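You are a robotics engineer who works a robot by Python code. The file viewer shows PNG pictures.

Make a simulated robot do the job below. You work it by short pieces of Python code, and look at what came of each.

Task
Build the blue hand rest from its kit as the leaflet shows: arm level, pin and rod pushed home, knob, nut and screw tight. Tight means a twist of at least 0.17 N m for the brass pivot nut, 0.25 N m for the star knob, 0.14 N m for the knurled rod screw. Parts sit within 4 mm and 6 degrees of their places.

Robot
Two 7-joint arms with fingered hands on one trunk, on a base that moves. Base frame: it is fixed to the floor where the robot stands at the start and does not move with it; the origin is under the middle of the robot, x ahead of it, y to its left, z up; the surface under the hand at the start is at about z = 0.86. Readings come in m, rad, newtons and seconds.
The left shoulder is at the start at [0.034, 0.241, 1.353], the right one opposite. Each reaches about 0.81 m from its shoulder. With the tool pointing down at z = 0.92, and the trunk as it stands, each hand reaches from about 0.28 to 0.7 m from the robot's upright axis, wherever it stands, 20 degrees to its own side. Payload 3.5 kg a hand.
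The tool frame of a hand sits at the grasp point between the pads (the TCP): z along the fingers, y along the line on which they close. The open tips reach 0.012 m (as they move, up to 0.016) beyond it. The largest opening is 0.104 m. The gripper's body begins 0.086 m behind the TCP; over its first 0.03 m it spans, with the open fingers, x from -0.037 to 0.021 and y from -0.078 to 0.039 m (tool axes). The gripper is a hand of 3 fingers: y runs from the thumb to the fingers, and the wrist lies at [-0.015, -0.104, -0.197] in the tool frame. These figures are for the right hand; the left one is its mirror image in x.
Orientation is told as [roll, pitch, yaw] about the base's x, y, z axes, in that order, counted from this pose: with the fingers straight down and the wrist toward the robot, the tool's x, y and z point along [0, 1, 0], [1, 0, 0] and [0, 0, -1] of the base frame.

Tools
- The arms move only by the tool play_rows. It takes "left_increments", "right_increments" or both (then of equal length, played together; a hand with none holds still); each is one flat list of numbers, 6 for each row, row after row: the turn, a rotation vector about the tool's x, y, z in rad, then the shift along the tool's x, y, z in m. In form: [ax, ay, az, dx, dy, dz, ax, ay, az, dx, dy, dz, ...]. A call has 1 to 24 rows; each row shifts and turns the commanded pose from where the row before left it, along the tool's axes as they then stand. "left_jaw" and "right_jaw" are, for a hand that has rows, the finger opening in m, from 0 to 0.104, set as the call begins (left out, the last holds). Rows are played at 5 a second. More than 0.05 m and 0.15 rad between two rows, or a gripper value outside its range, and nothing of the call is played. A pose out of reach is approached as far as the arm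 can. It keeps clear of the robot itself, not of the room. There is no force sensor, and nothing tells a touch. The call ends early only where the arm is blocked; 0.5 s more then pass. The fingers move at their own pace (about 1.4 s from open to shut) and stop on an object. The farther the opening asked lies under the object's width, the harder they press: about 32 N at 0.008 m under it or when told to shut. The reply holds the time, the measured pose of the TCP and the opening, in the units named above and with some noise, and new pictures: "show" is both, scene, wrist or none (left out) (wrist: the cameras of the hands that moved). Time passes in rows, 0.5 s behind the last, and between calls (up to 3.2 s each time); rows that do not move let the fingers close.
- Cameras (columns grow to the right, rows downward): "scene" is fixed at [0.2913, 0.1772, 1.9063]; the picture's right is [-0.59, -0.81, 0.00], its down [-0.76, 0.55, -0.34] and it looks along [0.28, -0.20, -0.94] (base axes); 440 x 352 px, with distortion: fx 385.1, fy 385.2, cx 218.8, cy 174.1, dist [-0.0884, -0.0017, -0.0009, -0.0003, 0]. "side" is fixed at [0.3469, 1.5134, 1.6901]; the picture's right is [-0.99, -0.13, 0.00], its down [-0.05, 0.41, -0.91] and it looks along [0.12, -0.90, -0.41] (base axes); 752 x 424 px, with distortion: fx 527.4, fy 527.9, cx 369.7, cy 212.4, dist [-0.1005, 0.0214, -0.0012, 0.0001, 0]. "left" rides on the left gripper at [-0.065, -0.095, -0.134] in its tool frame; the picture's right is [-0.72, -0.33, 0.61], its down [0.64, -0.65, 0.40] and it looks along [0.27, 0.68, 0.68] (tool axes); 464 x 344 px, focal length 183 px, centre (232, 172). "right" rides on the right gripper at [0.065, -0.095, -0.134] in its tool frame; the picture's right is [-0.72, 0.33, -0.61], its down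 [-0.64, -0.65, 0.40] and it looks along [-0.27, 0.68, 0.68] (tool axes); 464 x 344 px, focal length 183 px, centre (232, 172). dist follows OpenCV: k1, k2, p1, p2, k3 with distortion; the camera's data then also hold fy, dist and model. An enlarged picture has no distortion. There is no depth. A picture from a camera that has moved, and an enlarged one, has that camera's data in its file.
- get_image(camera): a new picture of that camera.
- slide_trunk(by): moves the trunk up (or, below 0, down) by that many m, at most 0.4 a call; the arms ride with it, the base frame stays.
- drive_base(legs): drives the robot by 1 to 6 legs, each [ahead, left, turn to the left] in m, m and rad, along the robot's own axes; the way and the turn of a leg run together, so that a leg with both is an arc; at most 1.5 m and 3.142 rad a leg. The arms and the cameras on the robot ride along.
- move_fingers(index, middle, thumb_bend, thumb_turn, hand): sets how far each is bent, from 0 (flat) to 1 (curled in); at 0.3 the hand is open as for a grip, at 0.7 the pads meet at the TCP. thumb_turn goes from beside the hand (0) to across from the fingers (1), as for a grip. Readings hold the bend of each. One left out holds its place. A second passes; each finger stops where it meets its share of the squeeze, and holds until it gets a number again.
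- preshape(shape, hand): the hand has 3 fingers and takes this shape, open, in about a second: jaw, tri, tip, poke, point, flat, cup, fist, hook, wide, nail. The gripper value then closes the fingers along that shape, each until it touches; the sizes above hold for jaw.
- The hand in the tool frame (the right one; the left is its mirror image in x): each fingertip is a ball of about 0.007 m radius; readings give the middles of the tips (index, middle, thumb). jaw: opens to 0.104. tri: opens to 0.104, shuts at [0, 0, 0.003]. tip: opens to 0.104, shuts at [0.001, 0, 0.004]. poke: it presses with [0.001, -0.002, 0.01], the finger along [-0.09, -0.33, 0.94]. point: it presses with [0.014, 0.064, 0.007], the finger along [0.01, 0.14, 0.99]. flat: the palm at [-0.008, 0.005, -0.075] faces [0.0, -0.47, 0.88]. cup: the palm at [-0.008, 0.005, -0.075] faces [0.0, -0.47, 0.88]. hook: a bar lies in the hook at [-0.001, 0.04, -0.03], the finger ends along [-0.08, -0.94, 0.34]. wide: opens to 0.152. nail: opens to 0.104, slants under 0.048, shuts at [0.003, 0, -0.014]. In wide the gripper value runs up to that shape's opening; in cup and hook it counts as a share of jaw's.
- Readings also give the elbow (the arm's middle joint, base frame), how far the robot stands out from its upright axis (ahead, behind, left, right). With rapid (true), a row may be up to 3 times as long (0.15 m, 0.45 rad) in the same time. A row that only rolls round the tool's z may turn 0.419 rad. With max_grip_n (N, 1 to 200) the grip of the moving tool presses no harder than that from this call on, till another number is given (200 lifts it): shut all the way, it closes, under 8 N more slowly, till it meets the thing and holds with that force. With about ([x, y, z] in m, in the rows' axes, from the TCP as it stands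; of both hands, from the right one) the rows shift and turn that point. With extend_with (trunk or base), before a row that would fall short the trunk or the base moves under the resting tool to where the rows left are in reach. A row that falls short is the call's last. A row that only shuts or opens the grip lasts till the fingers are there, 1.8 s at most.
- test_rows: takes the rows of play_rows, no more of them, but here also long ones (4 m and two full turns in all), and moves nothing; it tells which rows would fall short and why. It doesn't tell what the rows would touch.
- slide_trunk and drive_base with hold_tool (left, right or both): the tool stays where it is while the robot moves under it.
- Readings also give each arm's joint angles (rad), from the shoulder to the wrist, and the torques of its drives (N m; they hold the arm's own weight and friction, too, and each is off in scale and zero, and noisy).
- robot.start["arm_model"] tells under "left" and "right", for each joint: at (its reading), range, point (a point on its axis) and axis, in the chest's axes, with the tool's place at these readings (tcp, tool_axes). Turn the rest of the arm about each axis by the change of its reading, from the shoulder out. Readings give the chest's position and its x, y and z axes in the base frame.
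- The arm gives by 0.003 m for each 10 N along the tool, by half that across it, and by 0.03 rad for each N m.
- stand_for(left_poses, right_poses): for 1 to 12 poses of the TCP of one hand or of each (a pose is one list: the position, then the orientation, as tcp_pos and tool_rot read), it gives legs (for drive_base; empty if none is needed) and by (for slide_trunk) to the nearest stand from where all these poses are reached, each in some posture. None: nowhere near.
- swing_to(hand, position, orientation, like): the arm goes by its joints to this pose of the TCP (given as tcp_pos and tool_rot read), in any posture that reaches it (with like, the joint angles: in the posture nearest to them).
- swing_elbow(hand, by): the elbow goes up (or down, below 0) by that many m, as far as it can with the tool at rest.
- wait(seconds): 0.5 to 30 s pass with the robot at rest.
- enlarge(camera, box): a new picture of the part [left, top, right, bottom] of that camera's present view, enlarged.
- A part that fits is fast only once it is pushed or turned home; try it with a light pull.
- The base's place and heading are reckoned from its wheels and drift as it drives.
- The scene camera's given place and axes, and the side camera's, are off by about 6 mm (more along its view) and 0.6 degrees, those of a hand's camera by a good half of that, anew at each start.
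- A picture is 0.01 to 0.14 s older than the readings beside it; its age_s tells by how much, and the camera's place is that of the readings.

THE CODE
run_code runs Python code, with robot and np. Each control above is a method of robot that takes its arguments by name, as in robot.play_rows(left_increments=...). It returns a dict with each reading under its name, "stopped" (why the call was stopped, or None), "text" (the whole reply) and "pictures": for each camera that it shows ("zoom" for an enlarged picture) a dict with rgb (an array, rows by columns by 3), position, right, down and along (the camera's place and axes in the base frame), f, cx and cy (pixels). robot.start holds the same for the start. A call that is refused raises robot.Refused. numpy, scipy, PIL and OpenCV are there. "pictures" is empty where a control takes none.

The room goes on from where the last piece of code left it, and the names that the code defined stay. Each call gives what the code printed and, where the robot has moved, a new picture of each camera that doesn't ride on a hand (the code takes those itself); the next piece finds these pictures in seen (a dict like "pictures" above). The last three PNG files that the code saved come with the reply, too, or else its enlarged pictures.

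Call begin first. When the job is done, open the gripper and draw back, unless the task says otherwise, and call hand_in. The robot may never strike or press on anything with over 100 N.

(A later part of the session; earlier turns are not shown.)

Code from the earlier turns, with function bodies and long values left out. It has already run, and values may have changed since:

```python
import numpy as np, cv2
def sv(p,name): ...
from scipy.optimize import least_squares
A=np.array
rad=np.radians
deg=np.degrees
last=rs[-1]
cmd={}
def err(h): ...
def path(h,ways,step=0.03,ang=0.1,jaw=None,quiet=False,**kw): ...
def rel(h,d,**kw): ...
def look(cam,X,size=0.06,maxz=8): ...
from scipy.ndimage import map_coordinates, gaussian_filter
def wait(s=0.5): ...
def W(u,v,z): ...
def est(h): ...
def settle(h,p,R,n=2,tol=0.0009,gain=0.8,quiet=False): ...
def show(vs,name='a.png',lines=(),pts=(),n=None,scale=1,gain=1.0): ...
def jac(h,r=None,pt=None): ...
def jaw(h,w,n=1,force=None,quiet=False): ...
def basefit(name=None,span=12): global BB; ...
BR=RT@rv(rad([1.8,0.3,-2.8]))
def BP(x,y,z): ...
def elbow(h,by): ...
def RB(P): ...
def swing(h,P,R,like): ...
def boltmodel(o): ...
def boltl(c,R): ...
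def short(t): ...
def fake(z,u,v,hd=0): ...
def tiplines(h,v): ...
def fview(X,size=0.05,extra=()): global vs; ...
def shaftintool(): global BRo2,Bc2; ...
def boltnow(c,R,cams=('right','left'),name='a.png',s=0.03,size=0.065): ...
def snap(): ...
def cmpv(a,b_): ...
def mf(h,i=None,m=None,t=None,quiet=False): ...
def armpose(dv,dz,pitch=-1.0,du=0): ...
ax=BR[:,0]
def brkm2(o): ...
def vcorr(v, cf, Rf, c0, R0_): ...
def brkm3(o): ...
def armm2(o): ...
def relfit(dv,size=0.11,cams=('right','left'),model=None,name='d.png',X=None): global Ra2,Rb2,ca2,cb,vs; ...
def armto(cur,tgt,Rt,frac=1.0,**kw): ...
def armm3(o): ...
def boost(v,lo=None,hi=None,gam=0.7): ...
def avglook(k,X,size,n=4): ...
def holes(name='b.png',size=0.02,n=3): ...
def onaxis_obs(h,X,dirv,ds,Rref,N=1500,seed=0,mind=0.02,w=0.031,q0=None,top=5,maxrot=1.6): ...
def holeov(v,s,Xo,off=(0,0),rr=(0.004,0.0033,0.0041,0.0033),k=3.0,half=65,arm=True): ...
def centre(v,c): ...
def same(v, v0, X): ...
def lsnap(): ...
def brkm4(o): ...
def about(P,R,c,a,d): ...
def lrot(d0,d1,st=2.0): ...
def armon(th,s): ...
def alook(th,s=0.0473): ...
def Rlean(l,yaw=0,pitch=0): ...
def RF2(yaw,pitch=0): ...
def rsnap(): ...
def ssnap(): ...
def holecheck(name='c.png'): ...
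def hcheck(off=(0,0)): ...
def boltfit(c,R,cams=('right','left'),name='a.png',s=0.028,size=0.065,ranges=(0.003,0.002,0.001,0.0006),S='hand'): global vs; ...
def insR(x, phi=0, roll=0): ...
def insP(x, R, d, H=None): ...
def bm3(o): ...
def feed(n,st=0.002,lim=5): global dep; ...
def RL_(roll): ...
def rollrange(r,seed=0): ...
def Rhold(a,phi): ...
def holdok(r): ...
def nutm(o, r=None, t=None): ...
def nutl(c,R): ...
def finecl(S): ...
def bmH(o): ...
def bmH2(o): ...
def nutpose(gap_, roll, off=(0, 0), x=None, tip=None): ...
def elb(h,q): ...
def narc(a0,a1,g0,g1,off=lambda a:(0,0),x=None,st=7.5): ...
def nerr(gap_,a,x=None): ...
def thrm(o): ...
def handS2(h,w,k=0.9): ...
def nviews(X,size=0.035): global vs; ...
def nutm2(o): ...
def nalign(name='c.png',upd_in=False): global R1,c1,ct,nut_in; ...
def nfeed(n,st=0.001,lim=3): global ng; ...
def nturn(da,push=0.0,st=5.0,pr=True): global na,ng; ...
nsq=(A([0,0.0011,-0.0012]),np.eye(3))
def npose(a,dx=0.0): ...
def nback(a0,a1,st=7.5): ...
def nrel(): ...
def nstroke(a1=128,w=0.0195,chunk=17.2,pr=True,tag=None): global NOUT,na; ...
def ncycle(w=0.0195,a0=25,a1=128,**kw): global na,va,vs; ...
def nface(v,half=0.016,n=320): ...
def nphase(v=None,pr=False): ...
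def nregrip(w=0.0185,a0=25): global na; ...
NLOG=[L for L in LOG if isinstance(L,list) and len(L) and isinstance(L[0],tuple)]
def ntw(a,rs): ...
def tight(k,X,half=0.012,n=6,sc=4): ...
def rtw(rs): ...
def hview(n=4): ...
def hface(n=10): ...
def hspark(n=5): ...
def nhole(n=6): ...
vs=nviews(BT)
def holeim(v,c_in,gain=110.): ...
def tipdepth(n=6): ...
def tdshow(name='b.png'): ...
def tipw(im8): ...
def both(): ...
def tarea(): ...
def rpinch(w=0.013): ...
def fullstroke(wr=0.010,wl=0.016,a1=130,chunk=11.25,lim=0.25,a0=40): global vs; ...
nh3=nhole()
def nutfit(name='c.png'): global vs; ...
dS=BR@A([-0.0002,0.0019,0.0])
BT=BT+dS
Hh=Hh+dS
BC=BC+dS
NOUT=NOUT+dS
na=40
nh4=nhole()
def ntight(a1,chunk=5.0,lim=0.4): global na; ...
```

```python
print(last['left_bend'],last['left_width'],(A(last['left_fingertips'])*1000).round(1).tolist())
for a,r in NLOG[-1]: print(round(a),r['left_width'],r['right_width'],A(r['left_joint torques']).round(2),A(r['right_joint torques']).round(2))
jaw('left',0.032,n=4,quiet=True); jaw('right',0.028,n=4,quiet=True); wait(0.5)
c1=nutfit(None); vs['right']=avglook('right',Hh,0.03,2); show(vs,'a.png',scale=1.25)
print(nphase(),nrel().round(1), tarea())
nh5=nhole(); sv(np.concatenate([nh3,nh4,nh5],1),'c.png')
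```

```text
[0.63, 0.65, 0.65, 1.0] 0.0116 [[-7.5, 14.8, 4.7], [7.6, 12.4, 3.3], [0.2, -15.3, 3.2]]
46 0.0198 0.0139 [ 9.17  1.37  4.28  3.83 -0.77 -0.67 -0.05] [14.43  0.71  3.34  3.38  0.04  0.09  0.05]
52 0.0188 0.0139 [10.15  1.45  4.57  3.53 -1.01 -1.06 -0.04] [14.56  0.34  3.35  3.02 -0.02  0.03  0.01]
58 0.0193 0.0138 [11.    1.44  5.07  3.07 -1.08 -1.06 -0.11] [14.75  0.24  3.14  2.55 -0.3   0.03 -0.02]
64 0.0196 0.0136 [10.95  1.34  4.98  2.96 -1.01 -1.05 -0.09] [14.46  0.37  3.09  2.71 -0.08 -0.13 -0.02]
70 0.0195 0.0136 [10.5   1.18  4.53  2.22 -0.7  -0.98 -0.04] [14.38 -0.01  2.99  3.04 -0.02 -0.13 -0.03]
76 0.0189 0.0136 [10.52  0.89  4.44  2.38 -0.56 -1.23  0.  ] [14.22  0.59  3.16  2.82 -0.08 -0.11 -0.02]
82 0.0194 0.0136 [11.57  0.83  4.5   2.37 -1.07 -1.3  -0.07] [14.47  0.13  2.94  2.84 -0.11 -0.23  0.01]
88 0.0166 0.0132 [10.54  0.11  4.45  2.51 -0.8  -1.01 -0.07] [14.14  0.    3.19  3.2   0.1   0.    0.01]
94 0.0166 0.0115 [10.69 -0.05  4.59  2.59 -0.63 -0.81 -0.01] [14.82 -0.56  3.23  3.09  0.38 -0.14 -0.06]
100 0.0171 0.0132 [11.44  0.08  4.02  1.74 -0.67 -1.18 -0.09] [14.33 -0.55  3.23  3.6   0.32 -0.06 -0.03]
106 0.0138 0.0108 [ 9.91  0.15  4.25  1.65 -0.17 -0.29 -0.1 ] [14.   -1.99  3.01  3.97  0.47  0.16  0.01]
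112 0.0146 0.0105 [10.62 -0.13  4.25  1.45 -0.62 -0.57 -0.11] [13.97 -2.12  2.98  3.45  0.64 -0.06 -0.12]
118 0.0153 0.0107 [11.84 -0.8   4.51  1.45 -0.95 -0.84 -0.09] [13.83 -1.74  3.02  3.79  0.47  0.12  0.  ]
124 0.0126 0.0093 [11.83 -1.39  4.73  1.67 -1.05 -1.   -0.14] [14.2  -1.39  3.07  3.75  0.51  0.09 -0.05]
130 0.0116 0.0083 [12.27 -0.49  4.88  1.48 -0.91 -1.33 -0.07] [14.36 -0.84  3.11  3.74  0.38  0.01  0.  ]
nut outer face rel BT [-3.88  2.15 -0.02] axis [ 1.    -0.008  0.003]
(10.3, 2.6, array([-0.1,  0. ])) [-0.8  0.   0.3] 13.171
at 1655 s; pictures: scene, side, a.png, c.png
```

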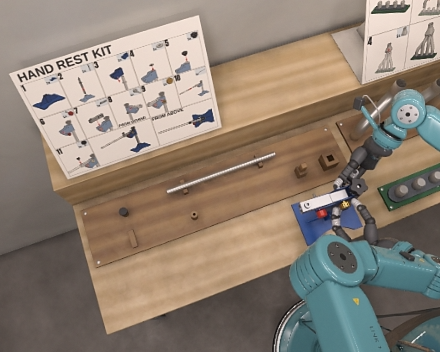

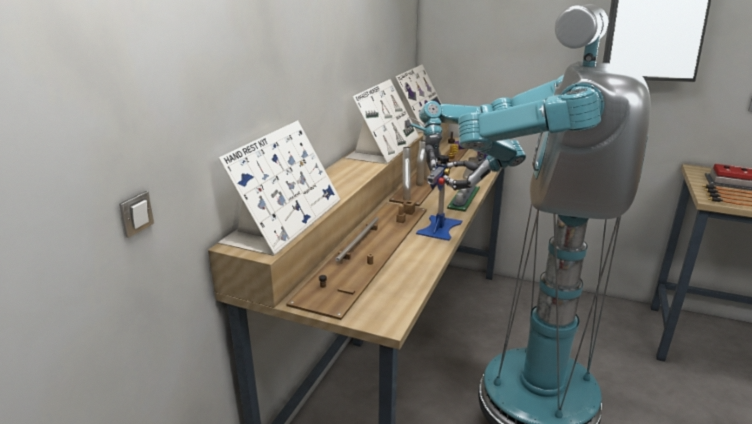

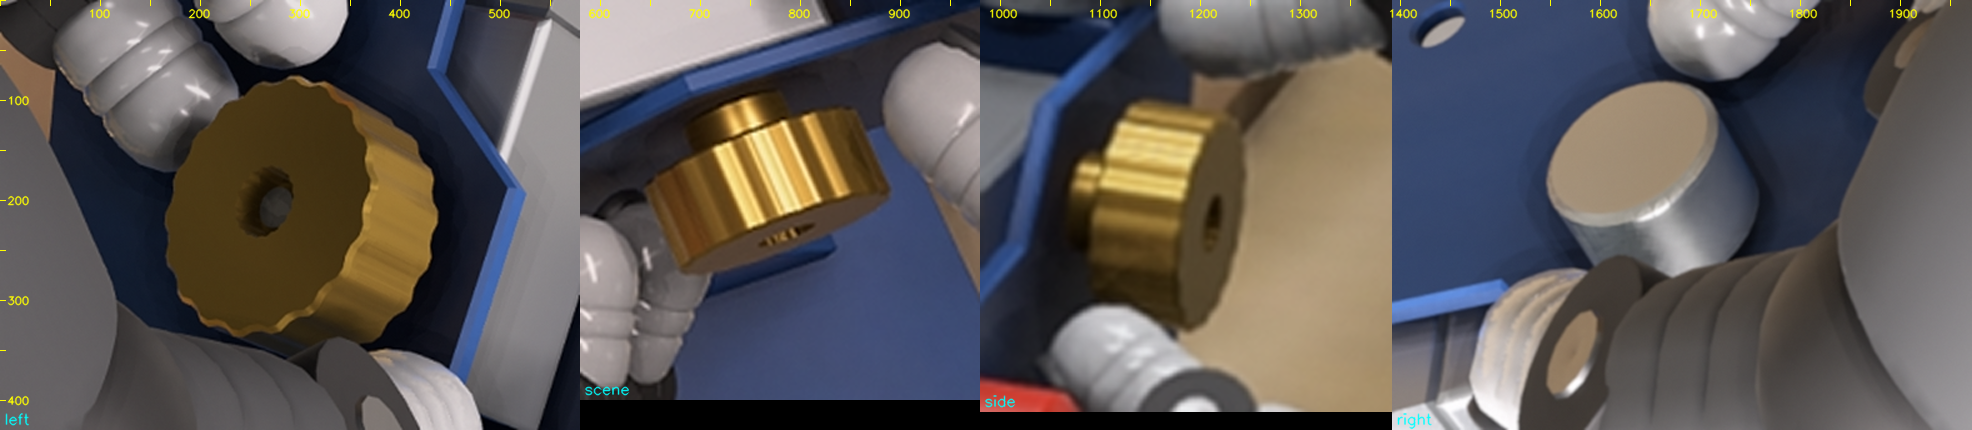

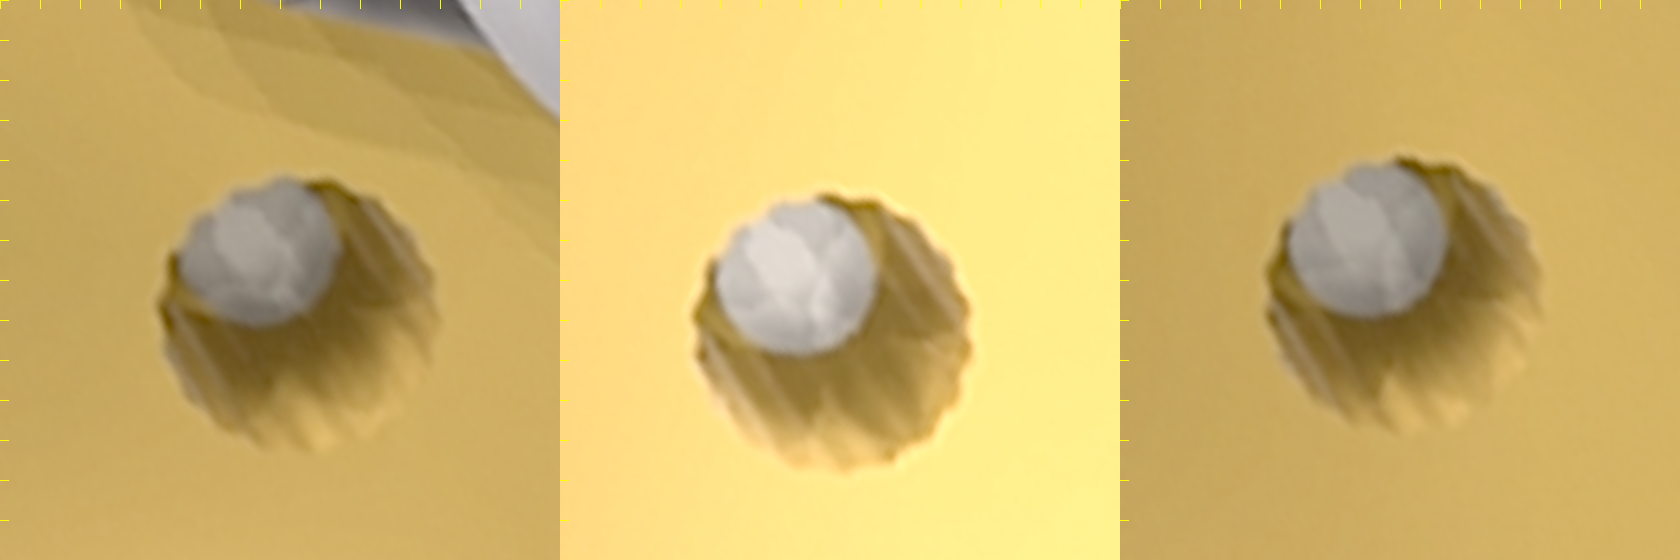

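```python
dS=BR@A([0,0.0016,0.0]); BT=BT+dS; Hh=Hh+dS; BC=BC+dS; NOUT=NOUT+dS
path('left',nback(130,60),ang=0.149,quiet=True); na=60; settle('left',*npose(na)); print(nphase())
ph=[]
for i in range(3): wait(0.5); ph.append(nphase()[0])
print('phase at rest',ph)
for w in (0.019,0.016,0.013):
    jaw('left',w,n=4,quiet=True); ws=[]
    for i in range(3): wait(0.5); ws.append(last['left_width'])
    print('left',w,ws,(A(last['left_fingertips'])*1000).round(1).tolist(),nphase())
rpinch(0.0165)
for w in (0.013,0.010):
    jaw('right',w,n=4,quiet=True); ws=[]
    for i in range(3): wait(0.5); ws.append((last['right_width'],last['left_width']))
    print('right',w,ws,(A(last['right_fingertips'])[[0,2]]*1000).round(1).tolist(),nphase())
vs=nviews(BT); vs['right']=avglook('right',Hh,0.03,2); show(vs,'a.png',scale=1.25)
```

```text
left at [ 0.3472 -0.1057  1.0812] off mm [ 0.8  0.3 -1.4] deg [-0.07 -0.21 -0.21] q [ 1.15  0.47 -1.92  2.17 -0.13 -1.34 -0.86]
(11.7, 4.0, array([-2.7, -0.6]))
phase at rest [11.0, 10.8, 11.2]
left 0.019 [0.0212, 0.0218, 0.0224] [[-7.6, 17.0, 2.7], [9.2, 17.9, 4.8], [-0.2, -15.4, 1.8]] (10.2, 3.0, array([-2.8, -0. ]))
left 0.016 [0.0204, 0.0192, 0.0203] [[-7.7, 16.6, 3.0], [9.0, 17.2, 5.2], [-0.2, -16.3, 1.9]] (9.4, 8.8, array([2.3, 1.3]))
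left 0.013 [0.0178, 0.0179, 0.0186] [[-8.9, 15.5, 3.8], [9.1, 16.4, 4.1], [-0.9, -15.4, 1.5]] (9.4, 2.0, array([2.1, 1. ]))
right 0.013 [(0.0154, 0.0187), (0.0151, 0.0187), (0.0151, 0.0187)] [[0.9, 13.8, 3.8], [-0.3, -14.1, 2.8]] (10.3, 3.9, array([-2.7, -0.3]))
right 0.01 [(0.0104, 0.0179), (0.0072, 0.0181), (0.0061, 0.0185)] [[3.8, -2.5, 0.3], [0.3, -10.7, 3.2]] (12.4, 6.3, array([-2.1, -1.7]))
at 1677 s; pictures: scene, side, a.png
```

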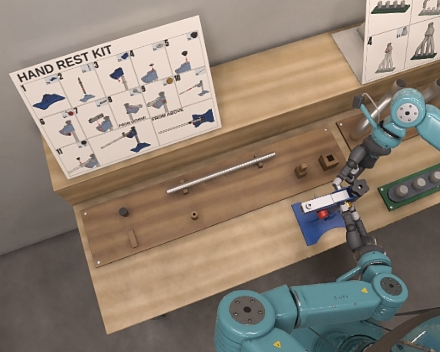

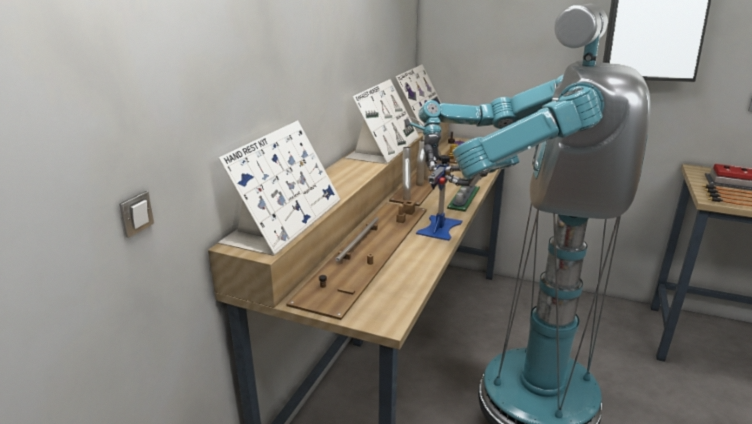

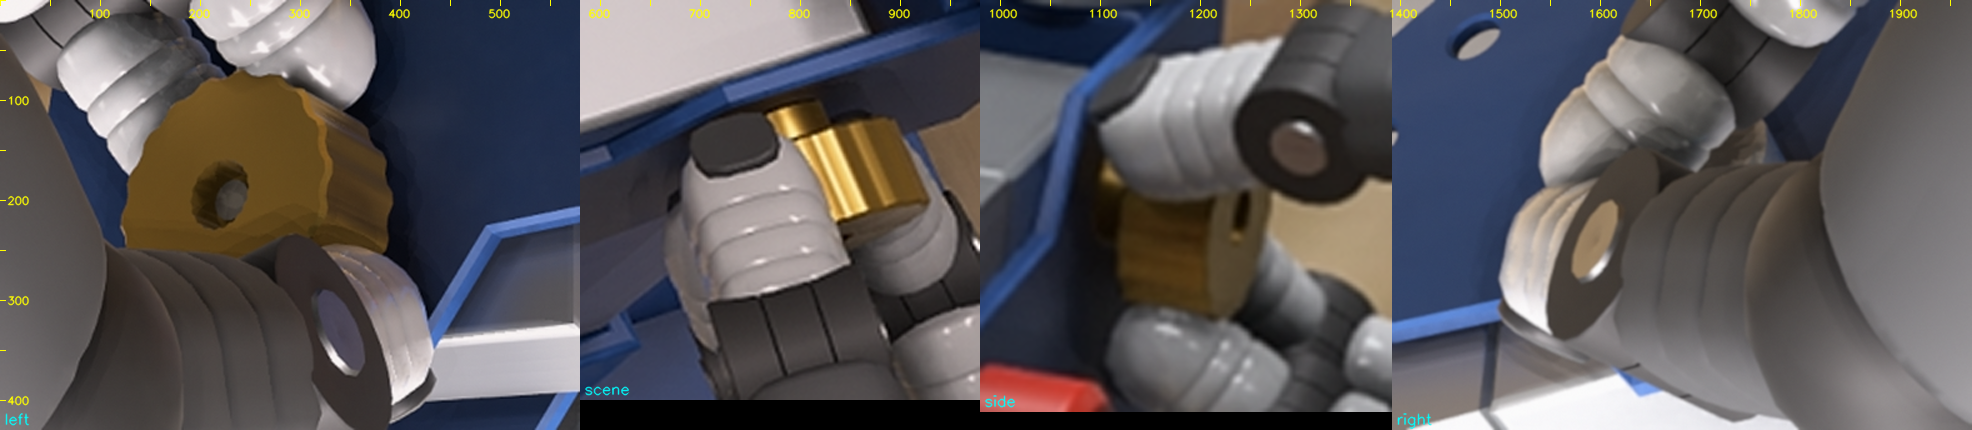

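```python
jaw('right',0.02,n=3,quiet=True); jaw('right',0.032,n=4,quiet=True); jaw('left',0.032,n=4,quiet=True); wait(0.5)
path('left',nback(na,130),ang=0.149,quiet=True); na=130
c1=nutfit('c.png'); basefit(); vs['right']=avglook('right',Hh,0.03,2); show(vs,'a.png',scale=1.25)
print(nphase(),nrel().round(1), tarea())
```

```text
nut outer face rel BT [-4.4  -0.08 -0.22] axis [ 1.    -0.005  0.01 ]
base [ 0.3742 -0.141   0.8562] turn -2.25
(7.2, 1.8, array([ 2.7, -0. ])) [-0.9  0.9 -0.1] 13.664
at 1686 s; pictures: scene, side, c.png, a.png
```

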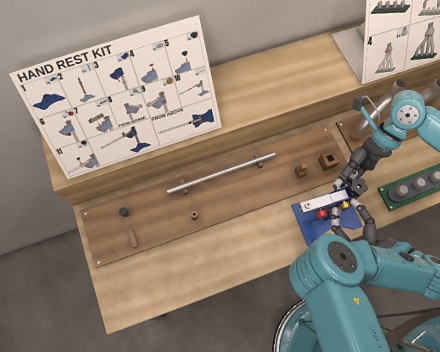

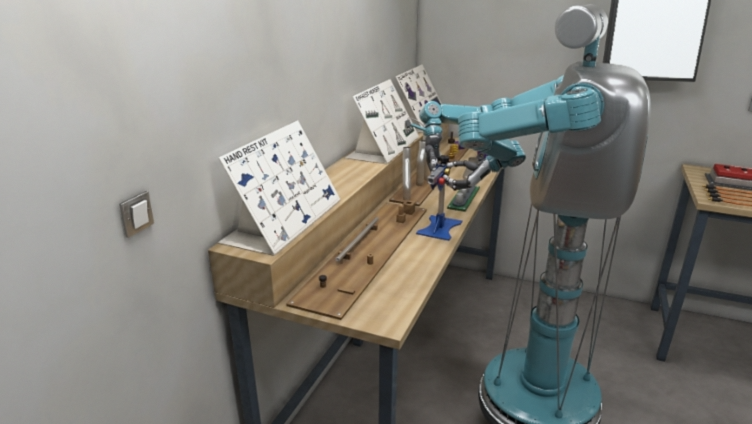

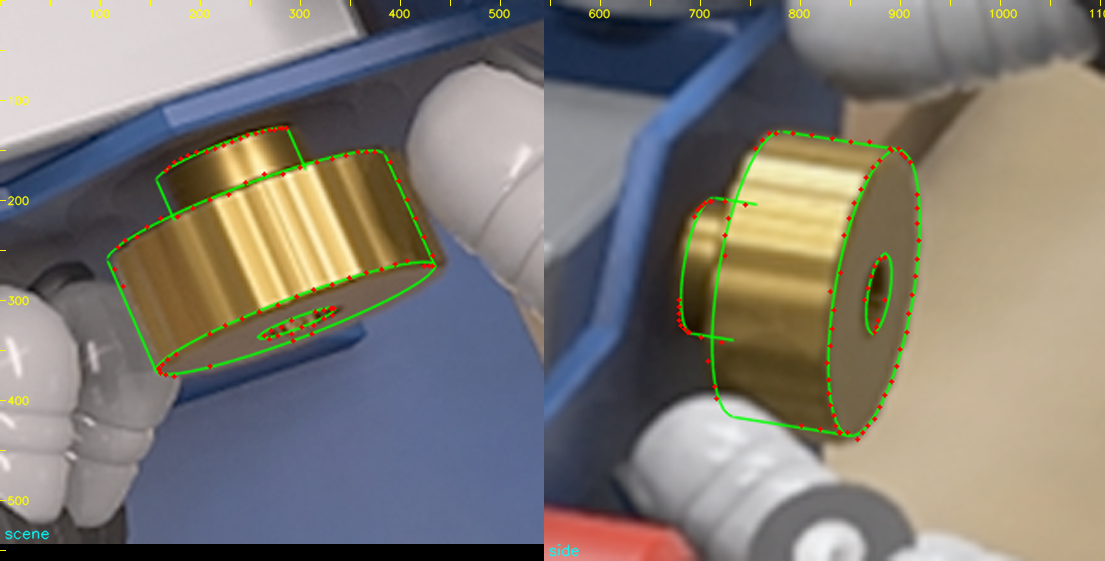

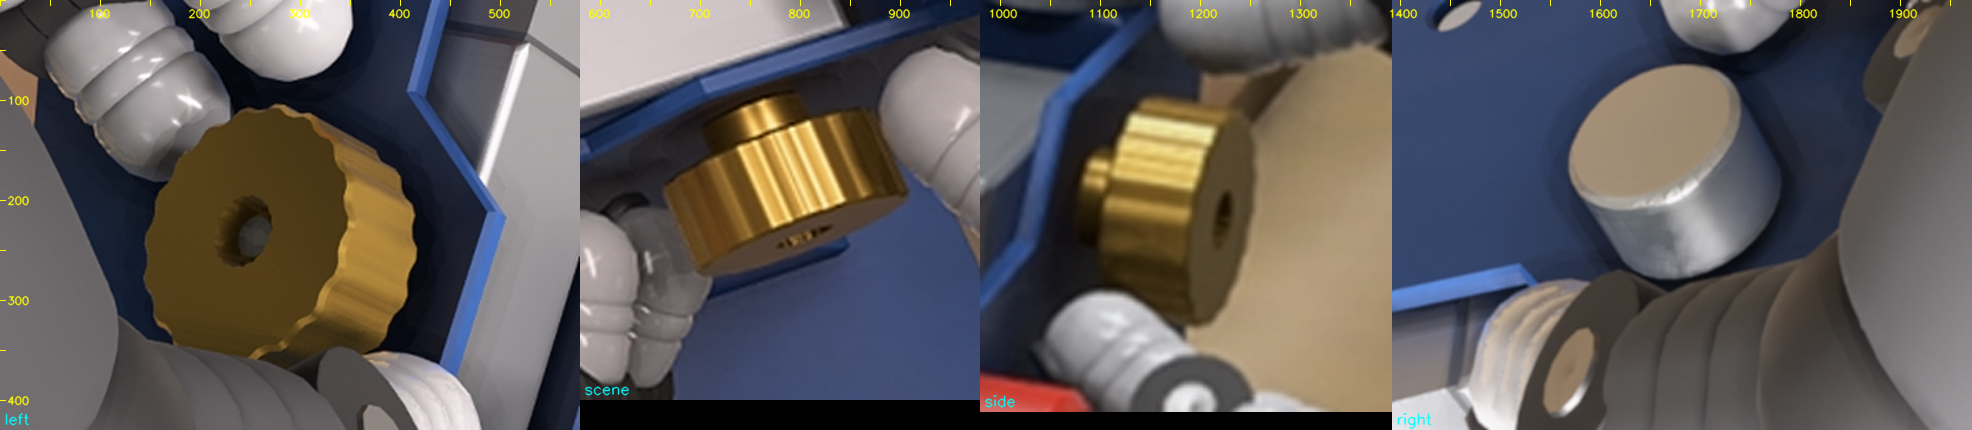

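```python
def nphase(v=None,pr=False):
    v=v or look('left',NOUT+ax*0.005,0.035); im=nface(v,0.018,360).astype(np.float32)
    m=(im[...,0]-im[...,2])/(im[...,0]+im[...,2]+25); m=gaussian_filter(m,0.8)
    mm=gaussian_filter(m,9)[120:230,120:230]; j=np.unravel_index(mm.argmin(),mm.shape); c0=A([j[1]+120+9,j[0]+120+14.],float)
    th=rad(np.arange(0,140,0.7)); rr=np.arange(100,145,0.25)
    S=cv2.remap(m,(c0[0]+rr[None]*np.cos(th)[:,None]).astype(np.float32),(c0[1]+rr[None]*np.sin(th)[:,None]).astype(np.float32),cv2.INTER_LINEAR)
    ins=np.median(S[:,:20],1); r=A([rr[np.argmax(s<0.6*i)] for s,i in zip(S,ins)])
    X=np.c_[r*np.cos(th),r*np.sin(th)]; c=least_squares(lambda c:np.r_[np.linalg.norm(X-c,axis=1)-122.0,c*0.5],[0,0],loss='cauchy',f_scale=3).x
    t2=np.arctan2(*(X-c).T[::-1]); r2=np.linalg.norm(X-c,axis=1); ok=np.abs(r2-122)<6
    M=np.c_[np.ones_like(t2),np.cos(t2),np.sin(t2),np.cos(18*t2),np.sin(18*t2)]; k=np.linalg.lstsq(M[ok],r2[ok],rcond=None)[0]
    return round(float(deg(np.arctan2(k[4],k[3]))/18%20),1),round(float(np.hypot(k[3],k[4])),1),((c0+c-179.5)*0.1).round(1),round(float(ok.mean()),1)
dS=BR@A([-0.0004,-0.0008,-0.0002]); BT=BT+dS; Hh=Hh+dS; BC=BC+dS; NOUT=NOUT+dS
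path('left',nback(130,50),ang=0.149,quiet=True); na=50; settle('left',*npose(na)); print(nphase(),nrel().round(1))
def ncentre():
    global NOUT
    c=np.mean([nphase()[2] for i in range(2)],0)*1e-3; P,Q=est('left'); z=nrel()[2]*1e-3
    d=Q@A([c[0]+0.49*z,c[1]+0.72*z-0.0008,0]); rel('left',d,quiet=True); P,Q=est('left'); e=P+Q@nsq[0]-NOUT; NOUT=NOUT+e-ax*(e@ax); print('centre',(c*1000).round(1),'NOUT',(BR.T@(NOUT-BT)*1000).round(1))
ncentre(); print(nphase())
hs3=hspark()
jaw('left',0.015,n=5,quiet=True); wait(0.5); print(nphase(),last['left_width'],ntw(na,[last]))
def ntight(a1,chunk=5.0,lim=0.4):
    global na
    out=[]; n=int(np.ceil((a1-na)/chunk-1e-6))
    for a in np.linspace(na,a1,n+1)[1:]:
        P0,Q0=cmd['left']; F=Q0@ntw(na,[last])[0]; d=-F*0.00006*(np.linalg.norm(F)>1.5); d=np.clip(d,-0.0004,0.0004)
        e_=npose(na)[0]-est('left')[0]
        if np.linalg.norm(e_)>0.0012: d=d*0.5+e_*0.2
        path('left',[about(P0+d*t,Q0,NOUT,ax,(a-na)*t) for t in (0.5,1)],ang=0.149,quiet=True); na=a
        out.append((a,last)); tw=ntw(a,[last]); rw=rtw([last])
        print('a',round(a,1),'ph',nphase(),'rel',nrel().round(1),'w',last['left_width'],last['right_width'],'R',rw[0],rw[1][0].round(2),'L',tw[0],tw[1][2],tw[2])
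        if tw[1][2]>lim or np.linalg.norm(rw[0])>6 or last['right_width']<0.0105: break
    NLOG.append(out)
ntight(80,chunk=5,lim=0.3)
hs4=hspark(); show(dict(a=hs3,b=hs4),'b.png',scale=1.9)
vs=nviews(BT); show(vs,'a.png',scale=1.5)
```

```text
left at [ 0.3458 -0.1061  1.0827] off mm [-0.1  0.6  0.5] deg [ 0.   -0.24  0.08] q [ 1.09  0.53 -1.88  2.19 -0.25 -1.24 -0.74]
(14.0, 2.6, array([-0.3,  1.1]), 1.0) [0.1 0.7 0.1]
centre [-0.3  1.1] NOUT [-3.8 -0.6 -0.1]
(14.1, 2.8, array([-1.2,  0.1]), 1.0)
(17.1, 2.8, array([-0.8, -0.1]), 0.9) 0.018 (array([ 0.7, -0.1, -0.9]), array([-0.03,  0.03, -0.05]), -0.0)
a 55.0 ph (14.3, 1.6, array([-0.6, -0.2]), 1.0) rel [ 0.2 -0.6 -0.2] w 0.019 0.0331 R [-0.5  0.3  0.1] -0.05 L [0.2 2.  0.4] -0.04 -0.04
a 60.0 ph (1.6, 0.0, array([ 1.7, -7. ]), 0.5) rel [ 0.1 -0.9  1.3] w 0.0175 0.033 R [-0.5  0.3  0.5] -0.11 L [0.6 1.3 0.6] 0.03 0.06
a 65.0 ph (0.3, 0.6, array([ 3.8, -6.5]), 0.5) rel [-0.2 -0.8  1.5] w 0.0161 0.0297 R [-2.   0.  -0.3] -0.04 L [0.6 1.2 1.9] -0.03 -0.0
a 70.0 ph (12.0, 0.0, array([ 2.8, -6.8]), 0.4) rel [-0.7 -0.2 -0. ] w 0.0162 0.0312 R [-1.7  0.1 -0.1] -0.06 L [ 1.  -1.2  2.6] 0.05 0.14
a 75.0 ph (0.6, 0.0, array([ 1.1, -7. ]), 0.6) rel [-0.9  0.3 -0.1] w 0.0169 0.0317 R [-2.2  0.6  0.2] -0.12 L [ 1.  -1.   2.3] 0.03 0.11
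a 80.0 ph (16.5, 0.4, array([ 1., -7.]), 0.6) rel [-0.4  0.2 -0.4] w 0.0166 0.0325 R [-1.1  0.2  0.3] -0.05 L [0.9 0.1 0.2] 0.03 0.07
at 1698 s; pictures: scene, side, b.png, a.png
```

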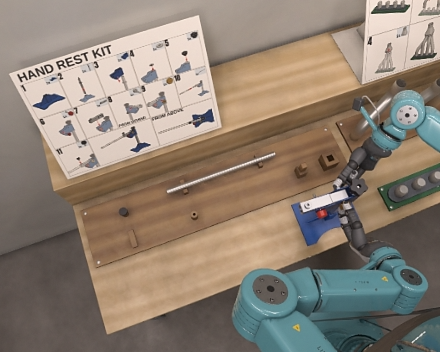

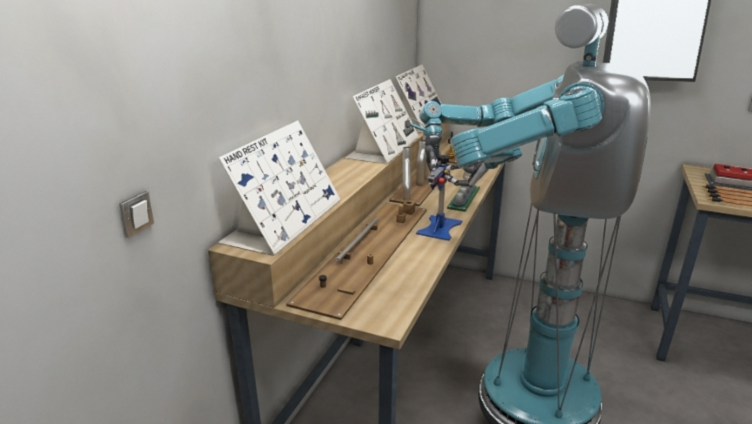

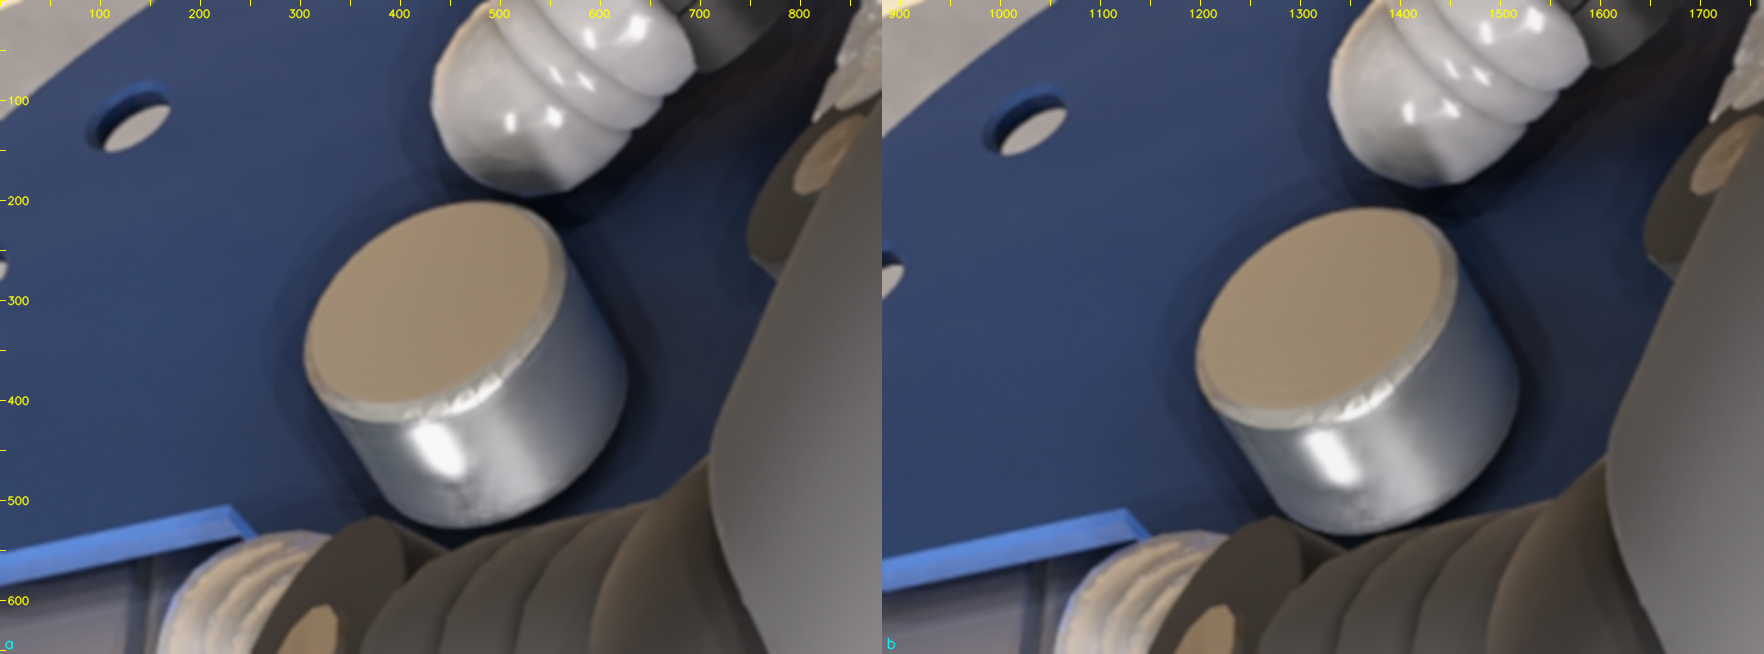

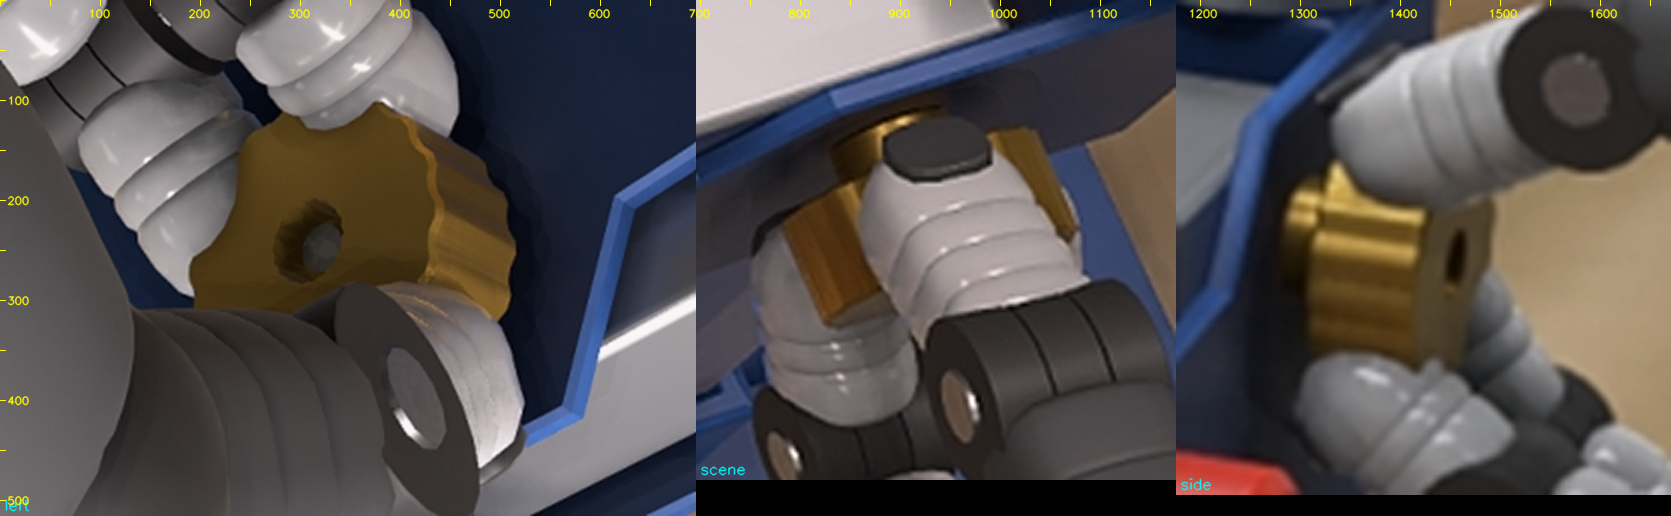

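```python
for a,r in NLOG[-1]: print(round(a),r['clock'],A(r['left_joint torques']).round(2),A(r['right_joint torques']).round(2),r['chest_position'] if 'chest_position' in r else '')
print(last['text'])
ws=[]
for i in range(4): wait(0.5); ws.append((last['left_width'],ntw(na,[last])[1][2],rtw([last])[0][0]))
print(ws)
jaw('left',0.032,n=4,quiet=True); print(nphase())
path('left',nback(na,50),ang=0.149,quiet=True); na=50; settle('left',*npose(na)); print(nphase(),nrel().round(1))
nh6=nhole(); sv(np.concatenate([nh4,nh5,nh6],1),'c.png')
```

```text
55 1693.5 [ 9.59  0.22  4.67  3.57 -0.96 -0.19 -0.06] [14.71 -1.12  3.41  3.77  0.56  0.09 -0.03] 
60 1694.6 [10.96  0.11  4.65  3.42 -1.02 -0.27 -0.14] [14.99 -1.14  3.42  3.83  0.58  0.07 -0.04] 
65 1695.5 [10.82  0.15  5.27  2.73 -1.19 -0.49 -0.09] [14.21 -1.25  2.95  3.71  0.69 -0.23 -0.06] 
70 1696.4 [12.32  0.24  6.02  2.45 -1.59 -0.84 -0.2 ] [14.49 -1.82  3.07  3.6   0.68 -0.23 -0.1 ] 
75 1697.3 [12.41  0.04  5.8   2.41 -1.53 -0.76 -0.18] [14.37 -1.45  2.99  3.95  0.78 -0.2  -0.04] 
80 1698.2 [11.15 -0.32  5.14  2.69 -1.18 -0.65 -0.14] [14.86 -1.59  3.26  3.65  0.69 -0.08 -0.07] 
clock: 1698.2
left_tcp_pos: [0.3098, -0.1962, 1.0821]
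left_tool_rot: [1.543, 1.396, -1.916]
left_width: 0.0166
left_shape: tri
left_bend: [0.65, 0.66, 0.63, 1.0]
left_fingertips: [[-0.0094, 0.0144, 0.004], [0.0086, 0.0145, 0.0026], [-0.002, -0.0116, 0.0023]]
left_joint angles: [1.213, 0.316, -1.944, 2.121, 0.075, -1.588, -1.094]
left_joint torques: [11.15, -0.32, 5.14, 2.69, -1.18, -0.65, -0.14]
left_elbow: [0.2606, 0.1048, 1.2586]
right_tcp_pos: [0.3594, -0.2142, 1.0812]
right_tool_rot: [-0.45, 1.221, -1.899]
right_width: 0.0325
right_shape: tip
right_bend: [0.56, 0.93, 0.57, 1.0]
right_fingertips: [[0.0006, 0.0239, 0.0046], [-0.0095, -0.004, -0.0472], [0.0004, -0.0242, 0.0037]]
right_joint angles: [1.028, 0.124, -0.864, 0.979, 1.382, -1.642, 1.92]
right_joint torques: [14.86, -1.59, 3.26, 3.65, 0.69, -0.08, -0.07]
right_elbow: [0.114, -0.442, 1.2336]
left joints allow a turn about the tool's z of: [1.396, -4.363]
trunk travel left (down, up): [-0.474, 0.28]
robot x, y, heading: [-0.1052, -0.1213, -0.258]
stands out: [0.614, 0.24, 0.375, 0.333]
chest position: [-0.0974, -0.1211, 1.3806]
chest axes: [[0.9672, -0.2521, -0.0304], [0.2522, 0.9677, 0.0], [0.0294, -0.0077, 0.9995]]
[(0.0154, np.float64(0.04), np.float64(-1.8)), (0.0164, np.float64(-0.01), np.float64(-1.6)), (0.0159, np.float64(-0.01), np.float64(-0.9)), (0.0148, np.float64(-0.03), np.float64(-1.2))]
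(5.3, 2.6, array([1. , 3.1]), 1.0)
left at [ 0.346  -0.1077  1.0817] off mm [ 0.1 -0.1 -0.2] deg [-0.11 -0.16 -0.08] q [ 1.1   0.53 -1.89  2.19 -0.24 -1.23 -0.73]
(15.3, 2.6, array([0.3, 0.9]), 1.0) [ 0.1 -0.2 -0.1]
at 1705 s; pictures: scene, side, c.png
```

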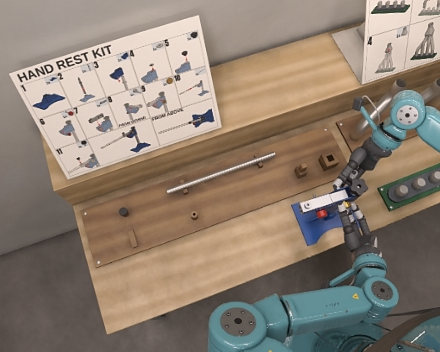

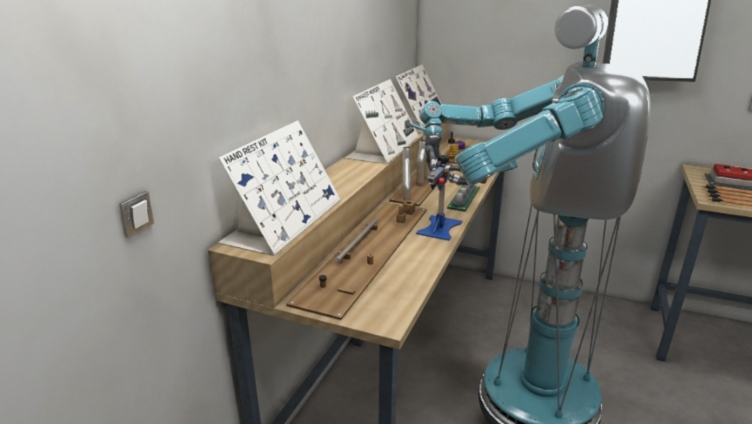

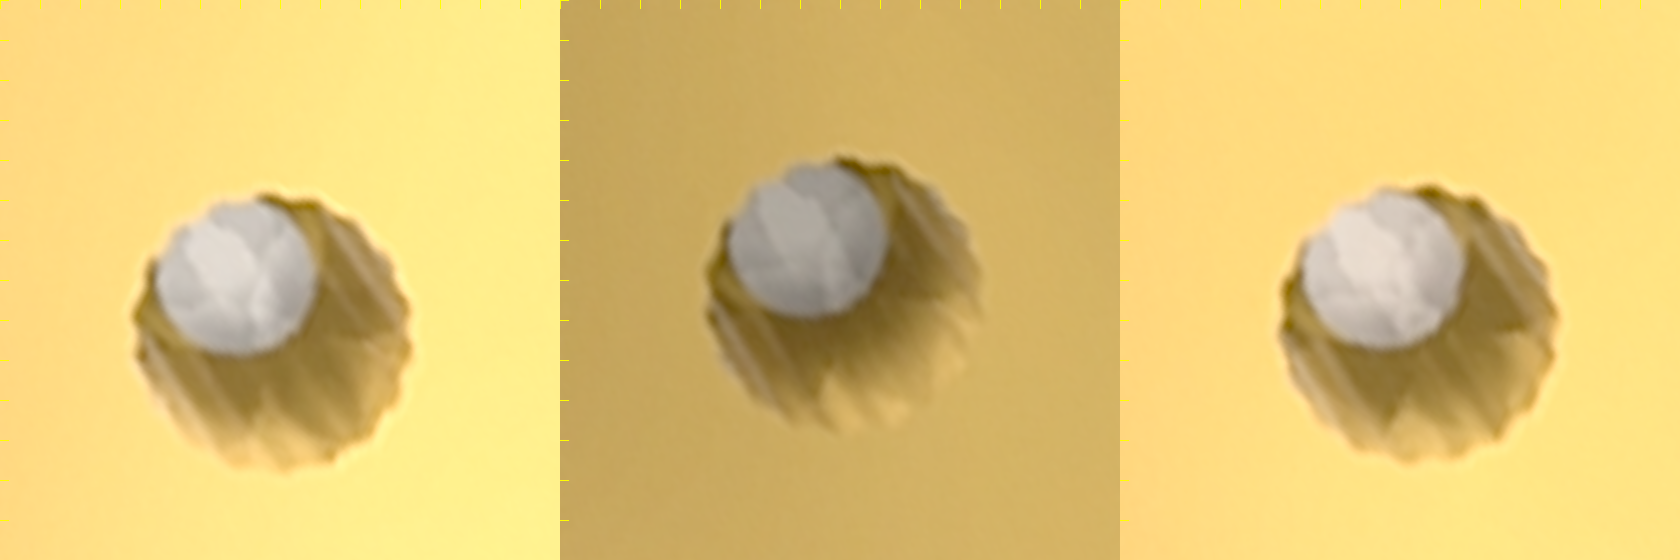

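```python
def steps(n,d,pr=None):
    global na
    out=[]
    for i in range(n):
        P0,Q0=cmd['left']; path('left',[about(P0,Q0,NOUT,ax,d)],ang=0.149,quiet=True); na+=d; out.append((na,last))
        if pr and pr(): break
    return out
dry=steps(10,2.0)
Dt=A([A(r['left_joint torques']) for a,r in dry]); Da=A([a for a,r in dry]); print(Dt.round(2))
PD=np.polyfit(Da,Dt,1)
def ntw2(a,r):
    d=A(r['left_joint torques'])-np.polyval(PD,a); J=jac('left',r,NOUT+ax*0.005); Q=est('left')[1]; s=A([0.3,0.3,0.2,0.2,0.15,0.12,0.025]); Jt=np.c_[J[:,:3]@Q,J[:,3:]@Q]
    x=np.linalg.lstsq(np.r_[Jt/s[:,None],np.diag([1/5]*3+[1/0.1,1/0.1,1/2.0])],np.r_[d/s,np.zeros(6)],rcond=None)[0]
    return x[:3].round(1),x[3:].round(2),round(float(d[6]/Jt[6,5]),2)
path('left',nback(na,46),ang=0.149,quiet=True); na=46; settle('left',*npose(na),quiet=True); steps(2,2.0)
jaw('left',0.012,n=5,quiet=True); wait(0.5)
def pr():
    print(round(na,1),last['left_width'],(A(last['left_fingertips'])*1000).round(1).tolist(),ntw2(na,last),nphase())
pr(); st1=steps(10,2.0,pr)
vs=nviews(BT); show(vs,'a.png',scale=1.5)
```

```text
[[10.13  0.08  4.22  3.63 -0.84 -0.07 -0.06]
 [10.03  0.08  4.3   3.53 -1.02 -0.11 -0.1 ]
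 [ 9.64 -0.2   4.63  3.62 -0.94 -0.11 -0.04]
 [ 9.93 -0.14  4.45  3.64 -0.84 -0.16 -0.1 ]
 [ 9.38 -0.12  4.23  3.53 -1.01 -0.15 -0.09]
 [10.27 -0.22  4.38  3.26 -0.95 -0.14 -0.13]
 [10.44 -0.12  4.66  3.28 -0.82 -0.2  -0.12]
 [10.31 -0.16  4.49  3.26 -0.8  -0.19 -0.11]
 [10.58 -0.32  4.26  3.27 -0.87 -0.21 -0.1 ]
 [ 9.65 -0.17  4.64  3.08 -0.8  -0.2  -0.12]]
50.0 0.0123 [[-8.3, 13.0, 4.6], [9.3, 12.7, 3.8], [-0.1, -20.1, 4.4]] (array([-2.1,  0.2,  0.5]), array([-0.07,  0.02, -0.04]), -0.12) (17.2, 1.3, array([ 6.1, -6.9]), 0.5)
52.0 0.0122 [[-8.3, 13.0, 4.6], [8.6, 12.1, 4.5], [-0.1, -17.7, 4.1]] (array([-2. ,  2.9, -0.1]), array([-0.07, -0.07, -0.01]), -0.2) (16.2, 1.0, array([-1.4, -1.6]), 0.6)
54.0 0.0128 [[-8.3, 13.0, 4.6], [7.5, 13.4, 3.3], [-0.6, -13.8, 2.4]] (array([-2.9,  5. ,  0.7]), array([-0.09, -0.02,  0.  ]), -0.22) (19.5, 0.9, array([-0.9, -0.9]), 0.6)
56.0 0.0104 [[-8.3, 13.0, 4.6], [8.8, 14.0, 4.2], [-0.6, -12.6, 3.4]] (array([-3.1,  5.1,  0.9]), array([-0.05, -0.06, -0.  ]), -0.27) (6.7, 0.3, array([-0.3, -1. ]), 0.5)
58.0 0.0113 [[-8.3, 13.0, 4.6], [9.1, 13.3, 3.6], [0.4, -14.6, 3.1]] (array([-4.7,  5.2,  2.2]), array([-0.02, -0.07,  0.03]), -0.3) (5.8, 0.5, array([-0.5, -1.7]), 0.6)
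60.0 0.012 [[-8.3, 13.0, 4.6], [9.1, 13.3, 3.6], [-0.7, -12.2, 1.7]] (array([-2.6, -0.3, -0.6]), array([-0.03,  0.04, -0.1 ]), -0.18) (3.4, 0.7, array([-1.6, -1.6]), 0.6)
62.0 0.013 [[-8.3, 13.0, 4.6], [9.1, 13.3, 3.6], [-0.5, -14.3, 2.9]] (array([-0.9,  0.2,  0.5]), array([-0.01, -0.03,  0.04]), -0.03) (2.4, 0.9, array([-0.9, -2. ]), 0.5)
64.0 0.0117 [[-8.3, 13.0, 4.6], [9.1, 13.3, 3.6], [-0.9, -14.3, 2.3]] (array([-0.5,  0. ,  0.1]), array([-0.02,  0.01, -0.  ]), -0.02) (15.2, 0.8, array([ 0.8, -2. ]), 0.5)
66.0 0.0128 [[-8.3, 13.0, 4.6], [9.1, 13.3, 3.6], [-0.4, -14.4, 2.8]] (array([-1.2, -1.2, -0.7]), array([-0.03,  0.08, -0.1 ]), -0.09) (12.2, 0.4, array([ 0.8, -2.4]), 0.6)
68.0 0.0125 [[-8.3, 13.0, 4.6], [9.1, 13.3, 3.6], [-0.4, -14.4, 2.8]] (array([-0.3, -0.3,  0.1]), array([ 0.02, -0.02, -0.05]), -0.07) (7.5, 0.2, array([-0.5, -2.1]), 0.6)
70.0 0.0126 [[-8.3, 13.0, 4.6], [9.1, 13.3, 3.6], [-0.4, -14.4, 2.8]] (array([-0.2, -1.1, -0.3]), array([ 0.01,  0.  , -0.07]), -0.07) (0.2, 0.6, array([ 0.1, -1.9]), 0.6)
at 1725 s; pictures: scene, side, a.png
```

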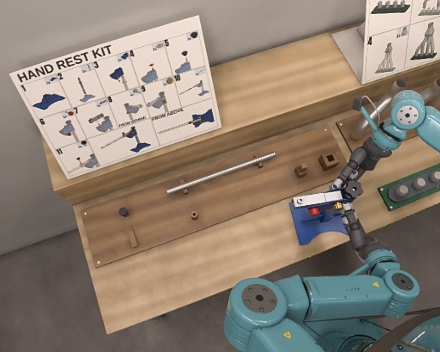

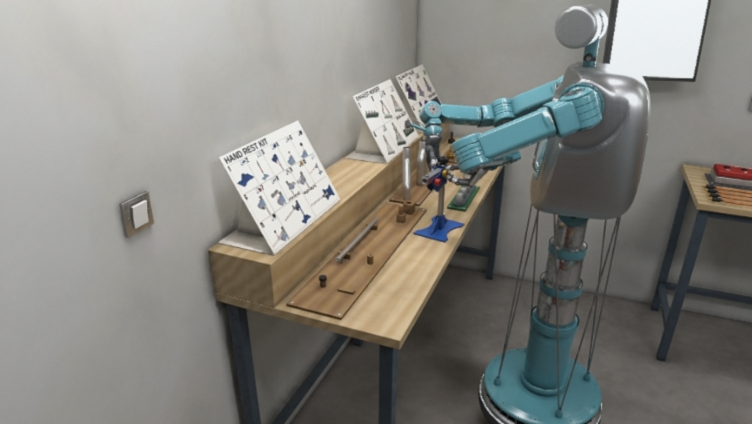

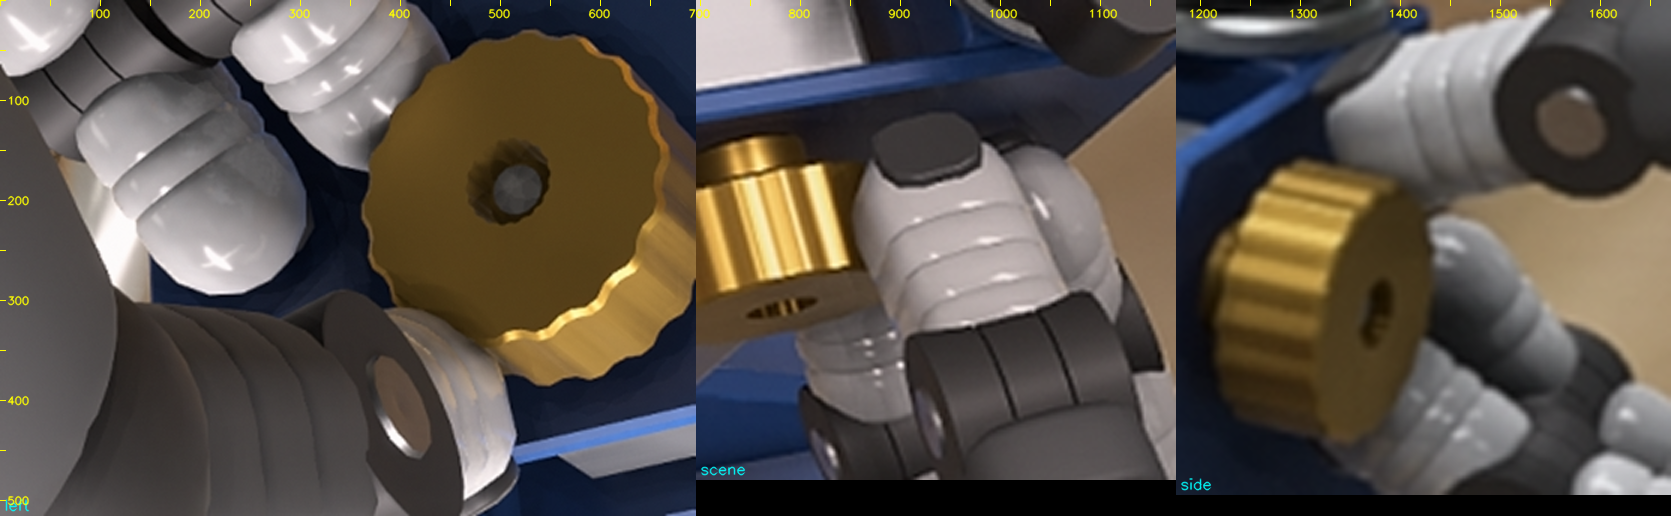

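```python
s1=avglook('side',W(0.375,-0.12,1.0),0.2,2); sc=avglook('scene',BC+BR@A([0,0.03,-0.06]),0.14,2); rr_=avglook('right',Hh,0.09,2); show(dict(a=s1,b=sc),'b.png',scale=1.5)
show(dict(r=rr_,l=avglook('left',NOUT,0.09,2)),'a.png',scale=1.8)
basefit('c.png',span=20); print(rtw([last]))
```

```text
base [ 0.3746 -0.129   0.8562] turn -7.72
(array([-0.3,  0.3,  0.2]), array([-0.068, -0.005,  0.002]))
at 1725 s; pictures: b.png, a.png, c.png
```

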